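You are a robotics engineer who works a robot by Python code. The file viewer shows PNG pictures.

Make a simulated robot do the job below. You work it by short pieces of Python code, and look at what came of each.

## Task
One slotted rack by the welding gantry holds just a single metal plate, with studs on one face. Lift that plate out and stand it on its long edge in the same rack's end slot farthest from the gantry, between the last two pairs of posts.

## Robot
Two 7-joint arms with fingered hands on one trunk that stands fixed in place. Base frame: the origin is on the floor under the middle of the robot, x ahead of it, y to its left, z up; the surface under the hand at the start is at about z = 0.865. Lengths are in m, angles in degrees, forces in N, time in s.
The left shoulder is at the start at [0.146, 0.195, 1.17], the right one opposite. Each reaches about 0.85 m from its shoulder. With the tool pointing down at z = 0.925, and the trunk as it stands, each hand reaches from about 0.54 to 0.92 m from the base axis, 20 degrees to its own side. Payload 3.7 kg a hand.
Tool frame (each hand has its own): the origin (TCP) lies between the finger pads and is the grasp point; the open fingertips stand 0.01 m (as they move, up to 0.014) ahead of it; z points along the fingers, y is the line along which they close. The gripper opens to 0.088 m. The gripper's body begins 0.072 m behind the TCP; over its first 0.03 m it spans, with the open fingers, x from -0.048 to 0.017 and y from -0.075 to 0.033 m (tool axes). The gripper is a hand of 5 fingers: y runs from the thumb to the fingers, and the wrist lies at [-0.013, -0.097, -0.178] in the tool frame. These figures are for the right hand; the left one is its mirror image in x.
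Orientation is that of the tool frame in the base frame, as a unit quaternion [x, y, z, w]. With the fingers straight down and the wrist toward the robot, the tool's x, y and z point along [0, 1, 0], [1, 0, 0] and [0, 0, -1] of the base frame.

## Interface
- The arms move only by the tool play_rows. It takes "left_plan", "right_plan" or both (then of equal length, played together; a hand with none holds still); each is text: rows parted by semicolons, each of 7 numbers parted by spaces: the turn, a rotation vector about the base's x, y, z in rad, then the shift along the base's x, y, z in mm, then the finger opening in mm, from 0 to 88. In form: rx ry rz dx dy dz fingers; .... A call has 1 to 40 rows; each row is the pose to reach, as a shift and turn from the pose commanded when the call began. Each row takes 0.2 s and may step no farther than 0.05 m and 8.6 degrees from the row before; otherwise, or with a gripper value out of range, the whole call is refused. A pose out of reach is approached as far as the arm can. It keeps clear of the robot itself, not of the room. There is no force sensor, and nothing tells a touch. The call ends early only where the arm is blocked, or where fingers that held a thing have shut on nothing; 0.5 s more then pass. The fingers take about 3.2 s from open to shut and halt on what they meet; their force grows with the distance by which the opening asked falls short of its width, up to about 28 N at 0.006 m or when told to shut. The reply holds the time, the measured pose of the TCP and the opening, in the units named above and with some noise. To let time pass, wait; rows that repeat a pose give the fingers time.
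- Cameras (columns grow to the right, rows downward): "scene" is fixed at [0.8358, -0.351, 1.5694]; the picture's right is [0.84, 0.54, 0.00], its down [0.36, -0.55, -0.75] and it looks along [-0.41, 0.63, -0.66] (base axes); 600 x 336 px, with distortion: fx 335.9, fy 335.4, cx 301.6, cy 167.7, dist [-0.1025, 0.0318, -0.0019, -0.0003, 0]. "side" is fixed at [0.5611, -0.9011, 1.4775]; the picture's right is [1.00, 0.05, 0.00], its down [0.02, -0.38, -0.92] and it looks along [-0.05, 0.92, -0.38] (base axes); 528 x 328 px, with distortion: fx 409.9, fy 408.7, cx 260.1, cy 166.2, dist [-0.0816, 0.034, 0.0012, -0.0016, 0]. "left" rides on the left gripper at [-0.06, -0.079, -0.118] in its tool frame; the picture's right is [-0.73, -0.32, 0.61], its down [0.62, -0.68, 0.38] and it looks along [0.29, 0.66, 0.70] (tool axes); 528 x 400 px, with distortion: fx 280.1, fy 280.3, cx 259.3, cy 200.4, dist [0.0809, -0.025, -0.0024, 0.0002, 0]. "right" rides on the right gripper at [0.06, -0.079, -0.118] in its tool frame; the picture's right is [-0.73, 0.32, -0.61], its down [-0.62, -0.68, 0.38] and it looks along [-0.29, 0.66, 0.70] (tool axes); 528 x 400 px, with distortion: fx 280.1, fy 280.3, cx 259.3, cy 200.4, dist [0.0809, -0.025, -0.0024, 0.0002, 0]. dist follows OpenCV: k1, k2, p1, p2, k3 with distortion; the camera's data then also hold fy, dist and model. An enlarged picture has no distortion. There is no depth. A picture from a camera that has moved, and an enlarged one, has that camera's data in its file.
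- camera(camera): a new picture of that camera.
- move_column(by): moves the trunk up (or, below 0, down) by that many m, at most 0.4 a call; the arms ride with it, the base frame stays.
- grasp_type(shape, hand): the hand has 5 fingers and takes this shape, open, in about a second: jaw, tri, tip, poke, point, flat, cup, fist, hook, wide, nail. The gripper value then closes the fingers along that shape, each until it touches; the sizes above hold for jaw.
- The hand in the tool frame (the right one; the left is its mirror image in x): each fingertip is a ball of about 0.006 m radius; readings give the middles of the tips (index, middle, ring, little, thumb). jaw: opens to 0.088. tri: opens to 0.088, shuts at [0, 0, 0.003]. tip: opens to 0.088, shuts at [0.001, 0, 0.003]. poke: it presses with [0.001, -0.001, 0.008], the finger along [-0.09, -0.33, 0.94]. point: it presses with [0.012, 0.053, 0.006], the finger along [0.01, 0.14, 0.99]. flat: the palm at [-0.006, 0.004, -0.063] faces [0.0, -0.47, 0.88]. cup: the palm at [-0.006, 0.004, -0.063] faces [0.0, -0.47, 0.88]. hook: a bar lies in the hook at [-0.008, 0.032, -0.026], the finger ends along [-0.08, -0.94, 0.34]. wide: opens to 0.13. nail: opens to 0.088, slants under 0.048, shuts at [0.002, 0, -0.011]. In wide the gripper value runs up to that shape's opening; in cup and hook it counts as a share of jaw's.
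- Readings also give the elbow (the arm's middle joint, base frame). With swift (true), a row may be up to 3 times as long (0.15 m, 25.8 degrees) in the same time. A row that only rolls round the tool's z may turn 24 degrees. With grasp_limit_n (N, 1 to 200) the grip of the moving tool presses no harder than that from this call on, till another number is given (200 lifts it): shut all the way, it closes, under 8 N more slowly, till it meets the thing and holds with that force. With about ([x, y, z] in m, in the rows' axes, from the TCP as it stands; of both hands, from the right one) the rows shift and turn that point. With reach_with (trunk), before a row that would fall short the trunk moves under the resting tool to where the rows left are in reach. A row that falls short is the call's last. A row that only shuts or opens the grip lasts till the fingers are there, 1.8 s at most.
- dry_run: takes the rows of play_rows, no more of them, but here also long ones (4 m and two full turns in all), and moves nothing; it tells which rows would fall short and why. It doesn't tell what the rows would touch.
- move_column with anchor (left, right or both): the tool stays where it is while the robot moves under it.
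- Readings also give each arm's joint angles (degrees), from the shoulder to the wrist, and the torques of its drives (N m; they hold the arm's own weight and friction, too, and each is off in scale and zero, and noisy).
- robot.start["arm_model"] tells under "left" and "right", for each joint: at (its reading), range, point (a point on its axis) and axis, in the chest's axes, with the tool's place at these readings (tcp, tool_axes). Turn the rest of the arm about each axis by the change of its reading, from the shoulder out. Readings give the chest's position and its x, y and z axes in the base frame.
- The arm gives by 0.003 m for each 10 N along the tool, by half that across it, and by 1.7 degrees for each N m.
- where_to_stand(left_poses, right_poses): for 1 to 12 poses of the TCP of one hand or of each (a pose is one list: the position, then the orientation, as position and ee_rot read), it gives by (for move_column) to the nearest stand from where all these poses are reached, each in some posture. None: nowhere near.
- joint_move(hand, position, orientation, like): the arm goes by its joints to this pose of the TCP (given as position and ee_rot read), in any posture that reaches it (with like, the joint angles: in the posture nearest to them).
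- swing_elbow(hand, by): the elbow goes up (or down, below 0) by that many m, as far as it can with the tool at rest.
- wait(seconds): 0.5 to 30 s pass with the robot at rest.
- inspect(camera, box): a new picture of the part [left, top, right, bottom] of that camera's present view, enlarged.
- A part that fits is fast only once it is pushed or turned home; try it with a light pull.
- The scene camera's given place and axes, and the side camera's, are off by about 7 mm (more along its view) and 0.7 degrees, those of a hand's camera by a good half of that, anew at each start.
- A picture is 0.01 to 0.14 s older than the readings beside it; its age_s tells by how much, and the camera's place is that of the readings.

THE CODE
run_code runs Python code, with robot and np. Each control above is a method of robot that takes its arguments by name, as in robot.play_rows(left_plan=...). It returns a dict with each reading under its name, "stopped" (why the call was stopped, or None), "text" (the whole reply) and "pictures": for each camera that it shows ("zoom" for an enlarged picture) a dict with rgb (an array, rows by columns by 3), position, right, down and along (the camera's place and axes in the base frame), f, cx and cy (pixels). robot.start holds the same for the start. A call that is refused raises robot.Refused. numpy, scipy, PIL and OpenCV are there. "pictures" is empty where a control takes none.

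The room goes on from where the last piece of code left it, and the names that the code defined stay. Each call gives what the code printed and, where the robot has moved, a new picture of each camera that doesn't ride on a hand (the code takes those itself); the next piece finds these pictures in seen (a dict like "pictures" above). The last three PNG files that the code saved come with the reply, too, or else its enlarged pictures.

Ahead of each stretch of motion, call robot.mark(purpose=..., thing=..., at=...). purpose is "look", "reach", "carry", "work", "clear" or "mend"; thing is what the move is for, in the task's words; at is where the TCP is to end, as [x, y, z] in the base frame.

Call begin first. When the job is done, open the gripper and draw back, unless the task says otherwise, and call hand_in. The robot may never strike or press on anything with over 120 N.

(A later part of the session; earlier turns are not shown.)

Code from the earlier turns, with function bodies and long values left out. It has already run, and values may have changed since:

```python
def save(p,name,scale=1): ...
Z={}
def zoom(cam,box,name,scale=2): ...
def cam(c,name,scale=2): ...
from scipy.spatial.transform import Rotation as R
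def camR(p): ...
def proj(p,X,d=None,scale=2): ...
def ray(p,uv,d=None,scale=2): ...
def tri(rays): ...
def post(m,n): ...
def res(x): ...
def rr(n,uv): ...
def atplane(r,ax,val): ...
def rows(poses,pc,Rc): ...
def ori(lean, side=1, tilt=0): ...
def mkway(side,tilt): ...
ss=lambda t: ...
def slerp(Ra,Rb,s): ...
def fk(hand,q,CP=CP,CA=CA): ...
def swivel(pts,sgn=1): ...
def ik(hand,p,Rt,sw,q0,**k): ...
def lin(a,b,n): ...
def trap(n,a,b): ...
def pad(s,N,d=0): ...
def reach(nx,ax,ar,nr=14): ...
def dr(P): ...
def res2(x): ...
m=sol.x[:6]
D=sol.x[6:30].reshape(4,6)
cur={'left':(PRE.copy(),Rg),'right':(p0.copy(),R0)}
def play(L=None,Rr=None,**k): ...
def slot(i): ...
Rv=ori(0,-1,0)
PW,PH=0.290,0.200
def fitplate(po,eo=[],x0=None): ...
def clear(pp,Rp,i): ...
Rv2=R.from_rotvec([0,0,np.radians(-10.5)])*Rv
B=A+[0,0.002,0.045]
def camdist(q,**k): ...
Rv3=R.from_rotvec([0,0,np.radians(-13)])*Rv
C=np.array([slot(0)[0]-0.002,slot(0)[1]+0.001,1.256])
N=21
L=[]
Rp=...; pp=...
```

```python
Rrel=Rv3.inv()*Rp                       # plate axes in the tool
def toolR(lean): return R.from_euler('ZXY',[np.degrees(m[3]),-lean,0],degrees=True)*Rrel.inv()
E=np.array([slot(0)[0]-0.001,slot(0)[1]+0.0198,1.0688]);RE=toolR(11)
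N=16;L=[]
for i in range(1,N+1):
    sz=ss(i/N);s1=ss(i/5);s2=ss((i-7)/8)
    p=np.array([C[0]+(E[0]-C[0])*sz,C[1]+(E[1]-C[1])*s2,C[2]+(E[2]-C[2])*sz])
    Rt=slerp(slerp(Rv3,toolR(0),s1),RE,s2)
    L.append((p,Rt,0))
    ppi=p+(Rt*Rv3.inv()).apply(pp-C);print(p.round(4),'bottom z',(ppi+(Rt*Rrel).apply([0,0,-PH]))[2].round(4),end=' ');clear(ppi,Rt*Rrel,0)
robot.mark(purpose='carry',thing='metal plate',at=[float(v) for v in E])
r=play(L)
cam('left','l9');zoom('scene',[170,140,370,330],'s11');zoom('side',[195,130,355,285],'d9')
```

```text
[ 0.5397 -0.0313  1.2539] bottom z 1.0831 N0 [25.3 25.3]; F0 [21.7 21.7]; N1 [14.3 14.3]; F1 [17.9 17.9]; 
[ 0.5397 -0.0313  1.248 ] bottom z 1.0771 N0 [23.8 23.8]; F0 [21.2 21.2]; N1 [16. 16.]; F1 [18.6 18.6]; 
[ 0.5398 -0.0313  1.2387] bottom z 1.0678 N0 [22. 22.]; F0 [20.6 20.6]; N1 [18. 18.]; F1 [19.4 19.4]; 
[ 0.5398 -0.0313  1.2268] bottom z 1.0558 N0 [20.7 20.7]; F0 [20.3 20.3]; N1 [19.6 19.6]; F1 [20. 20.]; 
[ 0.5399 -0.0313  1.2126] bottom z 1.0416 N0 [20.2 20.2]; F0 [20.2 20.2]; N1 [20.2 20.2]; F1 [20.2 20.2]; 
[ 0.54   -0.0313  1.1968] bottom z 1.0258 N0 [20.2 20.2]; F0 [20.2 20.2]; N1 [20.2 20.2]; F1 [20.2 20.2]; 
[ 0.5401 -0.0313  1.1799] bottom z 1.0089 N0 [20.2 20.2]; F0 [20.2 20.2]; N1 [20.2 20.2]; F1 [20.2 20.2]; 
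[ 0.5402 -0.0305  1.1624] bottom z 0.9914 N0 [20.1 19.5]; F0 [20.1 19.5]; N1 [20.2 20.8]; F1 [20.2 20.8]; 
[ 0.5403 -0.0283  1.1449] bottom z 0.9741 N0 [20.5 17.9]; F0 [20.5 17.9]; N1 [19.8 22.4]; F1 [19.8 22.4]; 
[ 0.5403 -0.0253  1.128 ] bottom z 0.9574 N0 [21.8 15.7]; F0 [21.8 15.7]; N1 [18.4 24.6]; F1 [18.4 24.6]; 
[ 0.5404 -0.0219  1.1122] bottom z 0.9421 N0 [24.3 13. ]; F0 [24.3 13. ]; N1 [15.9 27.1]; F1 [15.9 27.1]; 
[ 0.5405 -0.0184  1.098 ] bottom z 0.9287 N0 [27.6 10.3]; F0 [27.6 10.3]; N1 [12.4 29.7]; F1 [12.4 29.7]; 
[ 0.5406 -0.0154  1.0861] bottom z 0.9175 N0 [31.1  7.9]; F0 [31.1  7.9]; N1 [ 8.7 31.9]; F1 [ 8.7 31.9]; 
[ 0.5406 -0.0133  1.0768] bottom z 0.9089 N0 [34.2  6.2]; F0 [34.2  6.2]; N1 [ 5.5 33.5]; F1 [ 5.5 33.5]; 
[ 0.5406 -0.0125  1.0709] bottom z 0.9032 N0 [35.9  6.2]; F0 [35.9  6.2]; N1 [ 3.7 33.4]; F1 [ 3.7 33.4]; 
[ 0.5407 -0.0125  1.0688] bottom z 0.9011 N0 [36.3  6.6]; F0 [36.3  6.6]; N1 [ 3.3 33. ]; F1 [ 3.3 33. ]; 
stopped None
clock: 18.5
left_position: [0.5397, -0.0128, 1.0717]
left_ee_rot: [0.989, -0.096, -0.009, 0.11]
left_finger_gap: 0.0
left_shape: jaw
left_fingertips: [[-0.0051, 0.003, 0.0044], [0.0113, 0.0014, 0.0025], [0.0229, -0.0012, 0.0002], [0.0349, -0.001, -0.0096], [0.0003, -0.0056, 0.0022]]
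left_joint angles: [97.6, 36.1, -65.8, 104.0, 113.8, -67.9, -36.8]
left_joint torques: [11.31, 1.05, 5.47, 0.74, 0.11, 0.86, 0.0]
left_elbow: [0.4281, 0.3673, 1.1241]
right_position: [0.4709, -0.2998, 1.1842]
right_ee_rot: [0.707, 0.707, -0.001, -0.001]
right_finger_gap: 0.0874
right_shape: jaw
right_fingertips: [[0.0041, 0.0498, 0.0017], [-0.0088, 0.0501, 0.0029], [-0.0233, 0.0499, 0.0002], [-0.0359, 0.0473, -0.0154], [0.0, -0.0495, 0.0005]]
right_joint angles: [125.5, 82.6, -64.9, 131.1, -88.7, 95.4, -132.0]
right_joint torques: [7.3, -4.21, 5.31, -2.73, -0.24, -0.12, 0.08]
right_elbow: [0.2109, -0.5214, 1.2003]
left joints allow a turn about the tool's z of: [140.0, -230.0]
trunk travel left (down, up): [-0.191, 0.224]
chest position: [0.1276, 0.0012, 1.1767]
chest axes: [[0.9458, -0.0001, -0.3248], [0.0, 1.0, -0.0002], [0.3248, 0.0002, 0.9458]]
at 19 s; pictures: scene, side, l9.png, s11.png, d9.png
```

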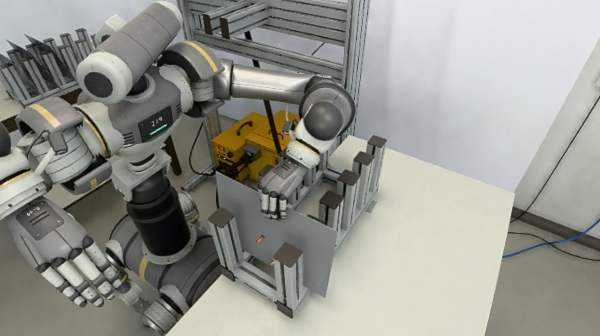

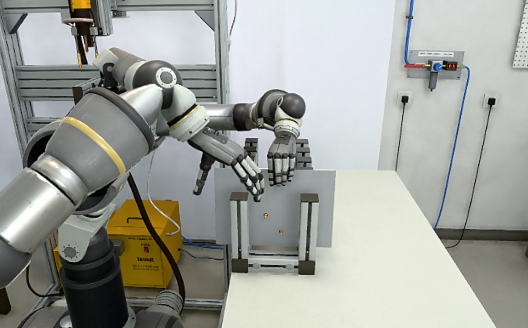

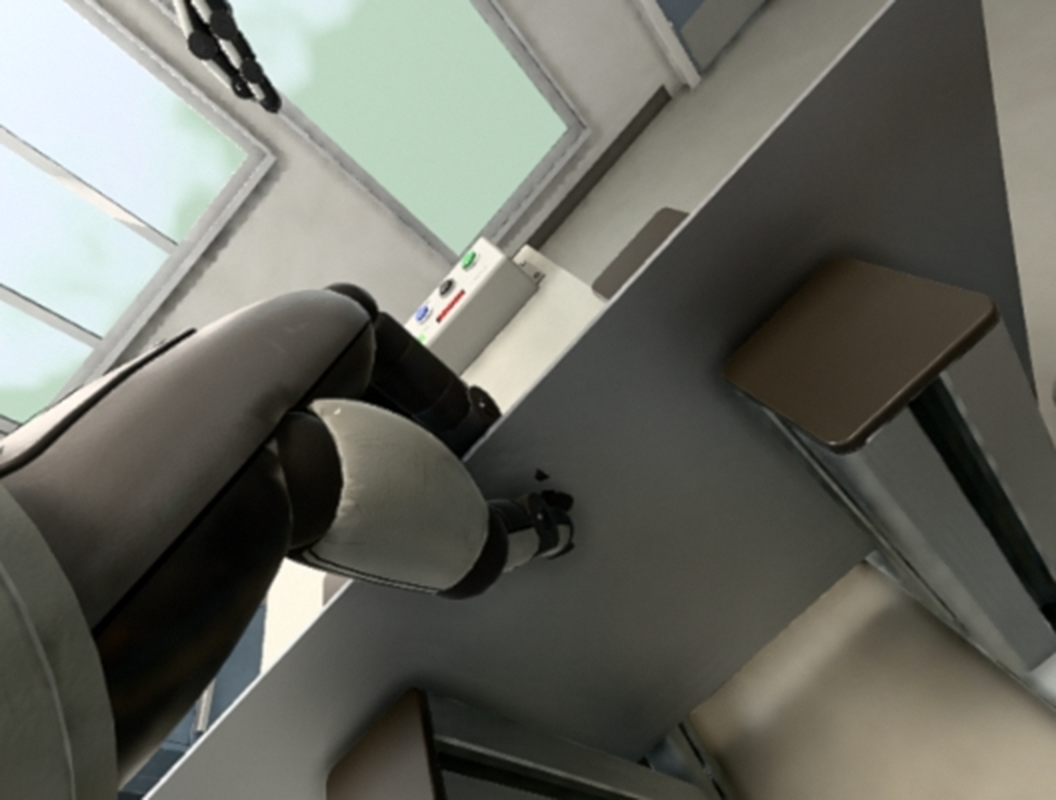

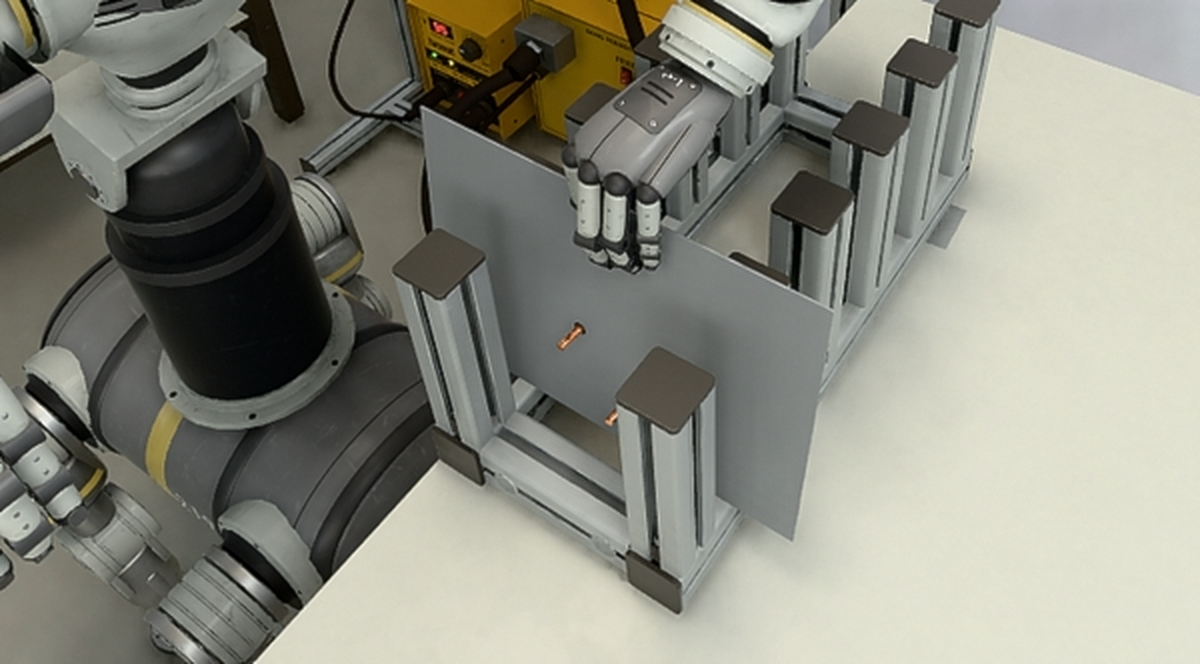

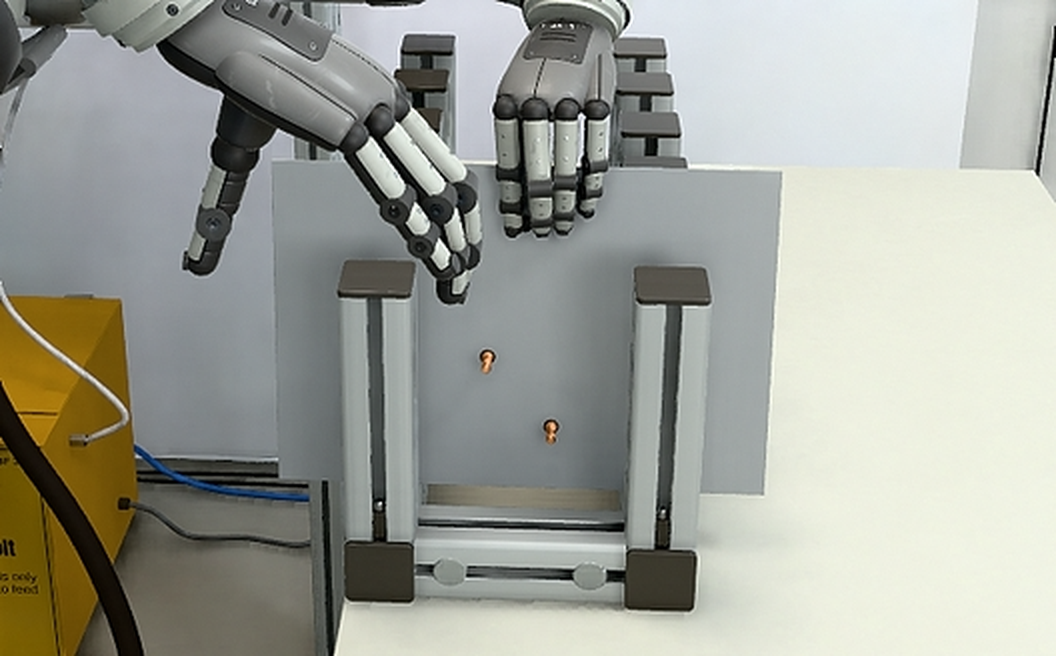

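```python
pp,Rp=fitplate([('s11','TN',421,106),('s11','TF',833,311),('s11','BF',793,541),('d9','TN',272,159),('d9','TF',782,171),('d9','BF',764,495),('d9','BN',279,478)],[('l9','TN','TF',890,0),('l9','TN','TF',145,798),('l9','TN','BN',982,20)])
clear(pp,Rp,0)
zoom('scene',[280,265,340,320],'s12')
```

```text
top mid [ 0.5403 -0.0097  1.101 ] yaw,roll(x),pitch(y) [ 0.05 -6.96 -0.05] res [-0.3  0.5 -0.2  0.3 -0.8 -0.2  0.2 -0.2  0.7 -0.4  0.  -0.5  0.4  0.2
 -0.1  0.6  0.6]
  TF [ 0.6853 -0.0096  1.1011]
  TN [ 0.3953 -0.0098  1.1009]
  BF [ 0.6855 -0.0338  0.9026]
  BN [ 0.3955 -0.0341  0.9024]
N0 [37.9 19. ]; F0 [36.4 17.5]; N1 [ 1.8 20.7]; F1 [ 3.3 22.2];
at 19 s; pictures: s12.png
```

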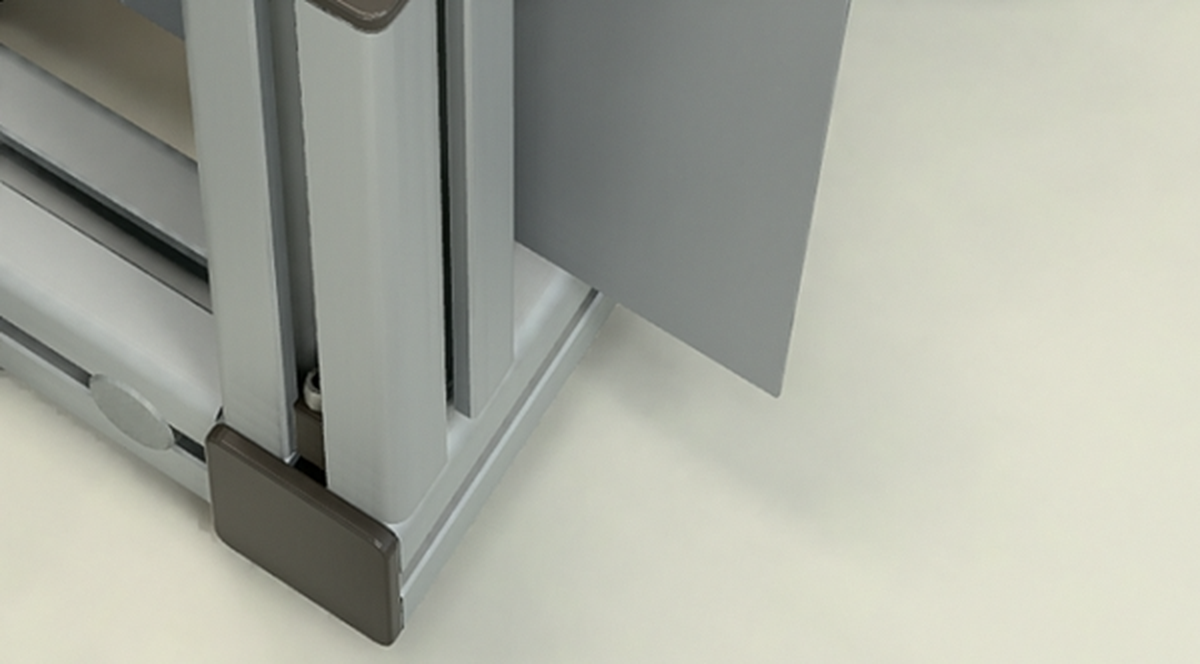

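```python
up=Rp.apply([0,0,1]);F=E+0.135*up
L=[(E,RE,36)]+[(E+(F-E)*ss(i/10),RE,min(88,36+5.2*i)) for i in range(1,11)]
robot.mark(purpose='clear',thing='metal plate',at=[float(v) for v in F])
r=play(L)
cam('left','l10');zoom('scene',[170,140,370,330],'s13');zoom('side',[195,130,355,285],'d10')
```

```text
stopped None
clock: 22.6
left_position: [0.5389, 0.0038, 1.2035]
left_ee_rot: [0.989, -0.096, -0.01, 0.111]
left_finger_gap: 0.0817
left_shape: jaw
left_fingertips: [[-0.0056, 0.0498, 0.0019], [0.0093, 0.0498, 0.0032], [0.0242, 0.0499, 0.0], [0.0357, 0.0456, -0.0145], [0.0009, -0.0506, 0.0003]]
left_joint angles: [110.1, 33.0, -58.9, 95.9, 122.4, -79.3, -31.2]
left_joint torques: [11.82, -0.56, 5.49, 0.01, 0.28, 0.81, 0.03]
left_elbow: [0.4365, 0.3526, 1.1939]
right_position: [0.4708, -0.3001, 1.1845]
right_ee_rot: [0.707, 0.707, 0.0, 0.0]
right_finger_gap: 0.0874
right_shape: jaw
right_fingertips: [[0.0041, 0.0498, 0.0017], [-0.0088, 0.0501, 0.0029], [-0.0233, 0.0499, 0.0002], [-0.0359, 0.0473, -0.0154], [0.0, -0.0495, 0.0005]]
right_joint angles: [125.4, 82.6, -65.0, 131.1, -88.8, 95.3, -132.0]
right_joint torques: [6.55, -4.26, 4.95, -2.67, -0.25, -0.22, 0.09]
right_elbow: [0.2092, -0.5181, 1.2024]
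left joints allow a turn about the tool's z of: [120.0, -230.0]
trunk travel left (down, up): [-0.191, 0.224]
chest position: [0.1261, 0.0004, 1.1773]
chest axes: [[0.9464, 0.0, -0.3231], [0.0, 1.0, 0.0001], [0.3231, -0.0001, 0.9464]]
at 24 s; pictures: scene, side, l10.png, s13.png, d10.png
```

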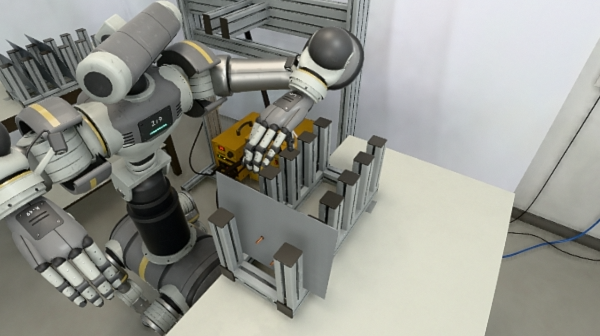

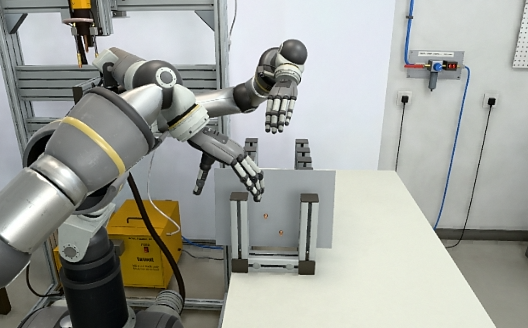

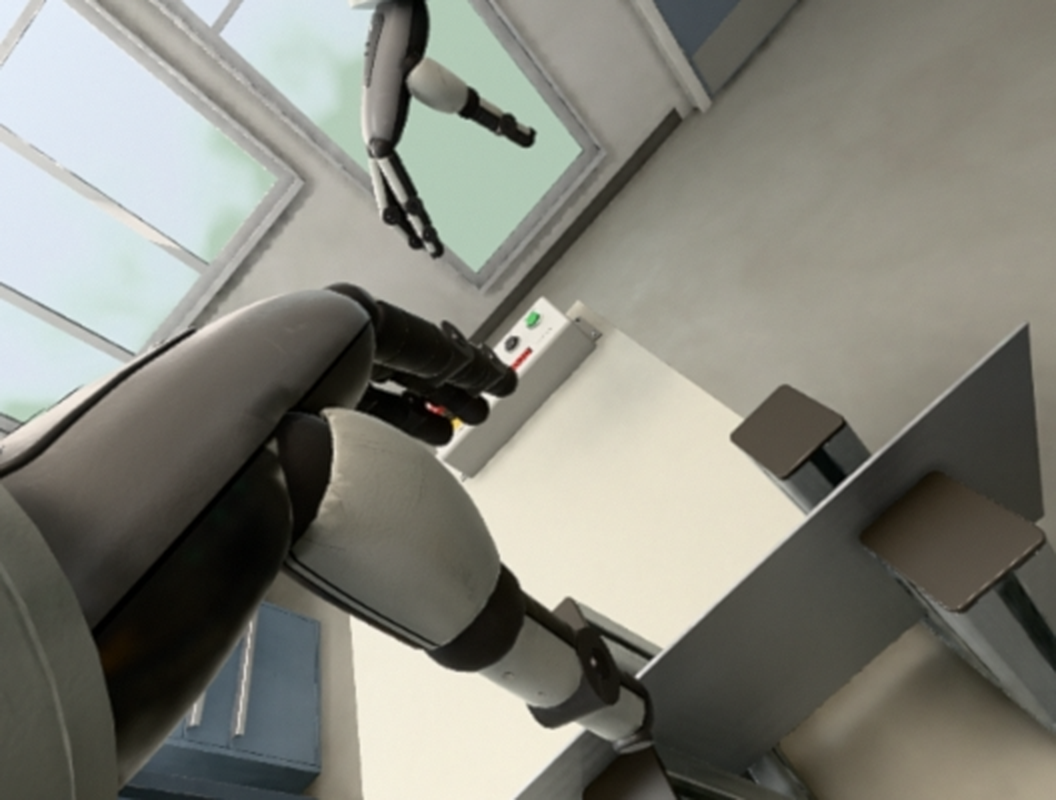

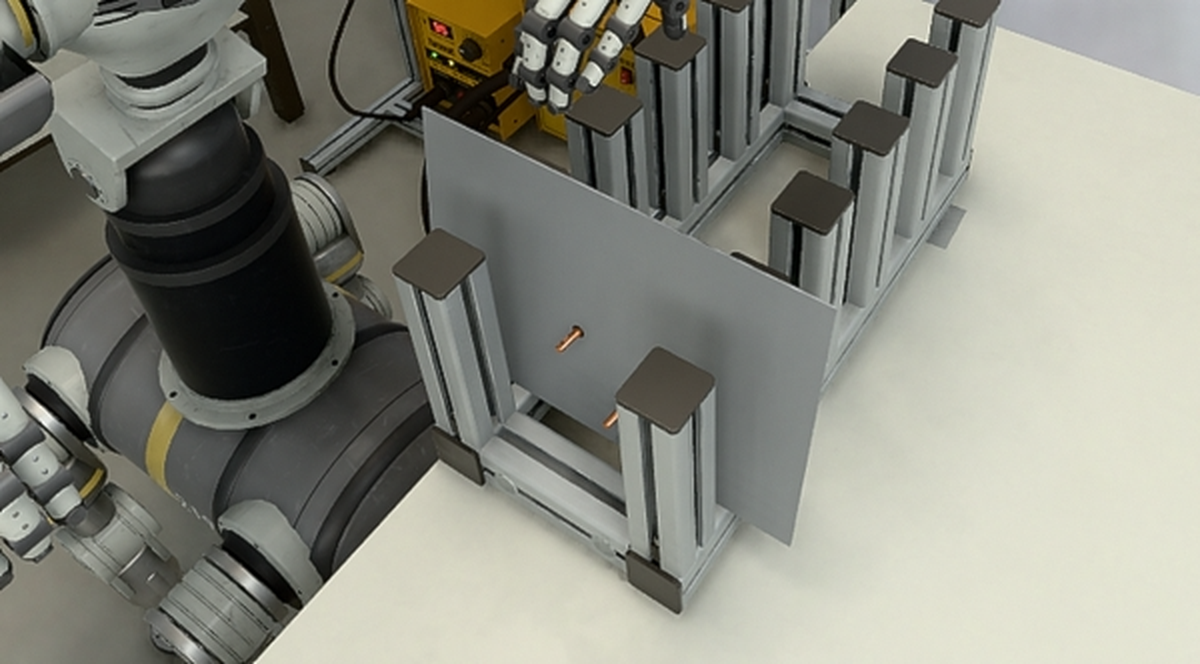

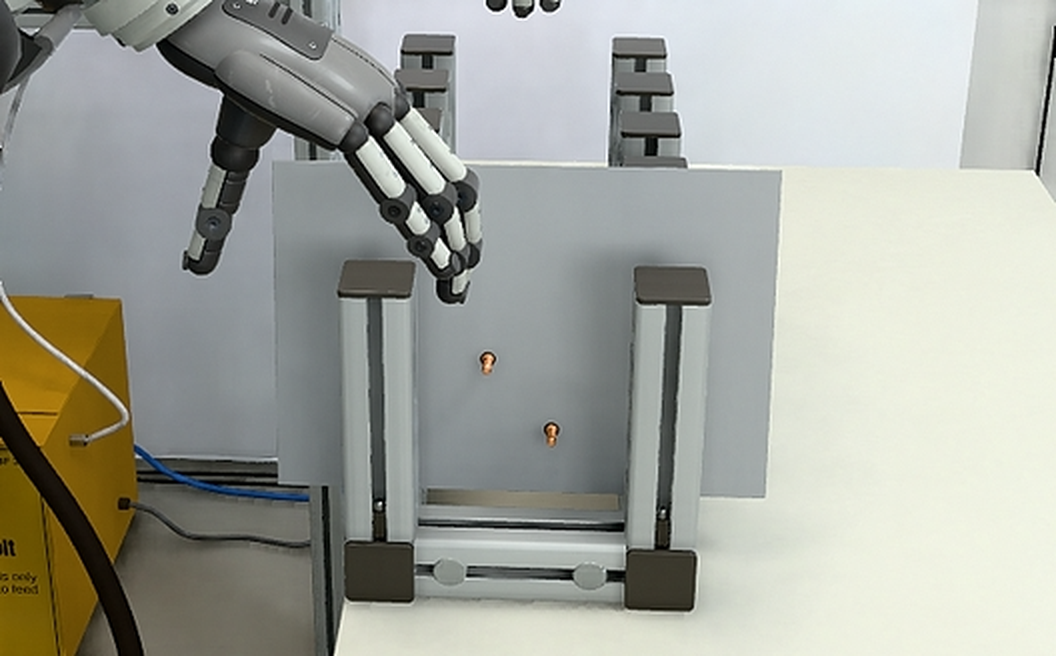

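```python
pp,Rp=fitplate([('s13','TN',422,106),('s13','TF',836,310),('s13','BF',790,546),('d10','TN',272,160),('d10','TF',782,170),('d10','BF',766,498),('d10','BN',278,485),('l10','TN',1027,323),('l10','BN',1043,515)],x0=np.r_[pp,0,-7,0])
clear(pp,Rp,0)
import time; time.sleep(2)
zoom('scene',[170,140,370,330],'s14')
d=np.abs(Z['s14']['rgb'].astype(int)-Z['s13']['rgb'].astype(int)).max(2)[60:290,200:430];print(d.max(),(d>30).sum())
```

```text
top mid [ 0.5414 -0.008   1.0996] yaw,roll(x),pitch(y) [ 0.75 -8.97 -0.01] res [ 0.1  2.1  1.1 -0.2  0.5  0.6  1.6  0.6  1.4  0.4  0.6  0.3  1.4  0.2
  1.2 -2.8  1.  -1.4]
  TF [ 0.6864 -0.0061  1.0996]
  TN [ 0.3964 -0.0099  1.0996]
  BF [ 0.6868 -0.0373  0.9021]
  BN [ 0.3969 -0.0411  0.902 ]
N0 [37.2 12.9]; F0 [37.7 13.4]; N1 [ 2.5 26.8]; F1 [ 2.1 26.4]; 
5 0
at 26 s; pictures: s14.png
```

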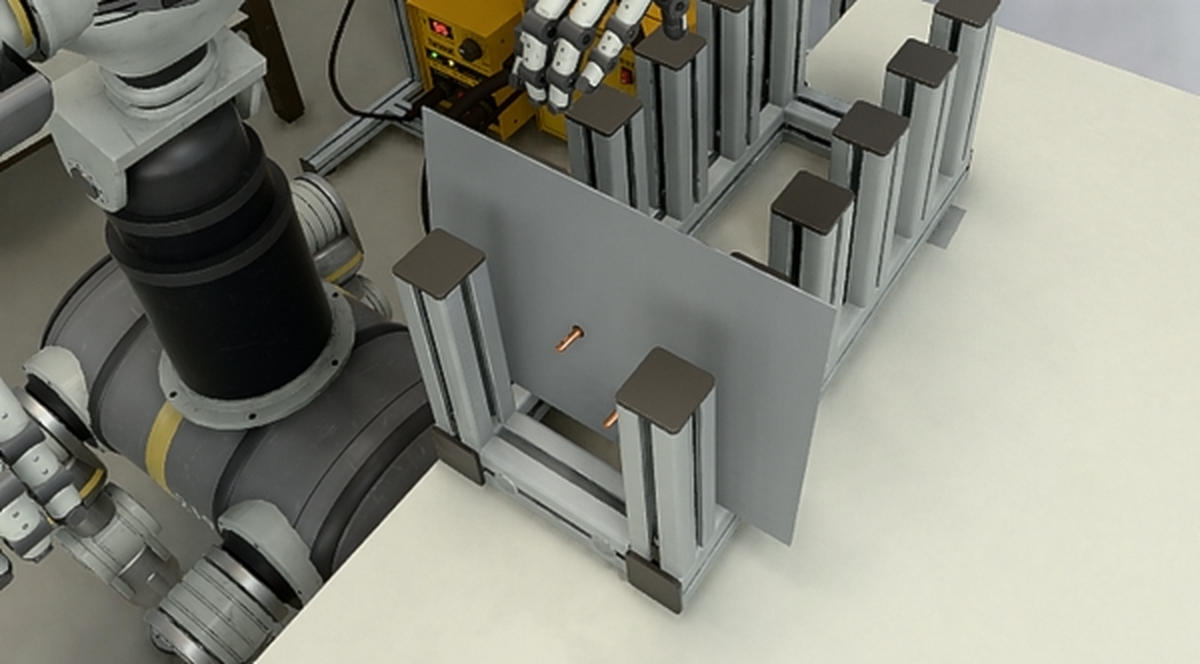

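Request:
hand_in()

```text
Handed in.
```

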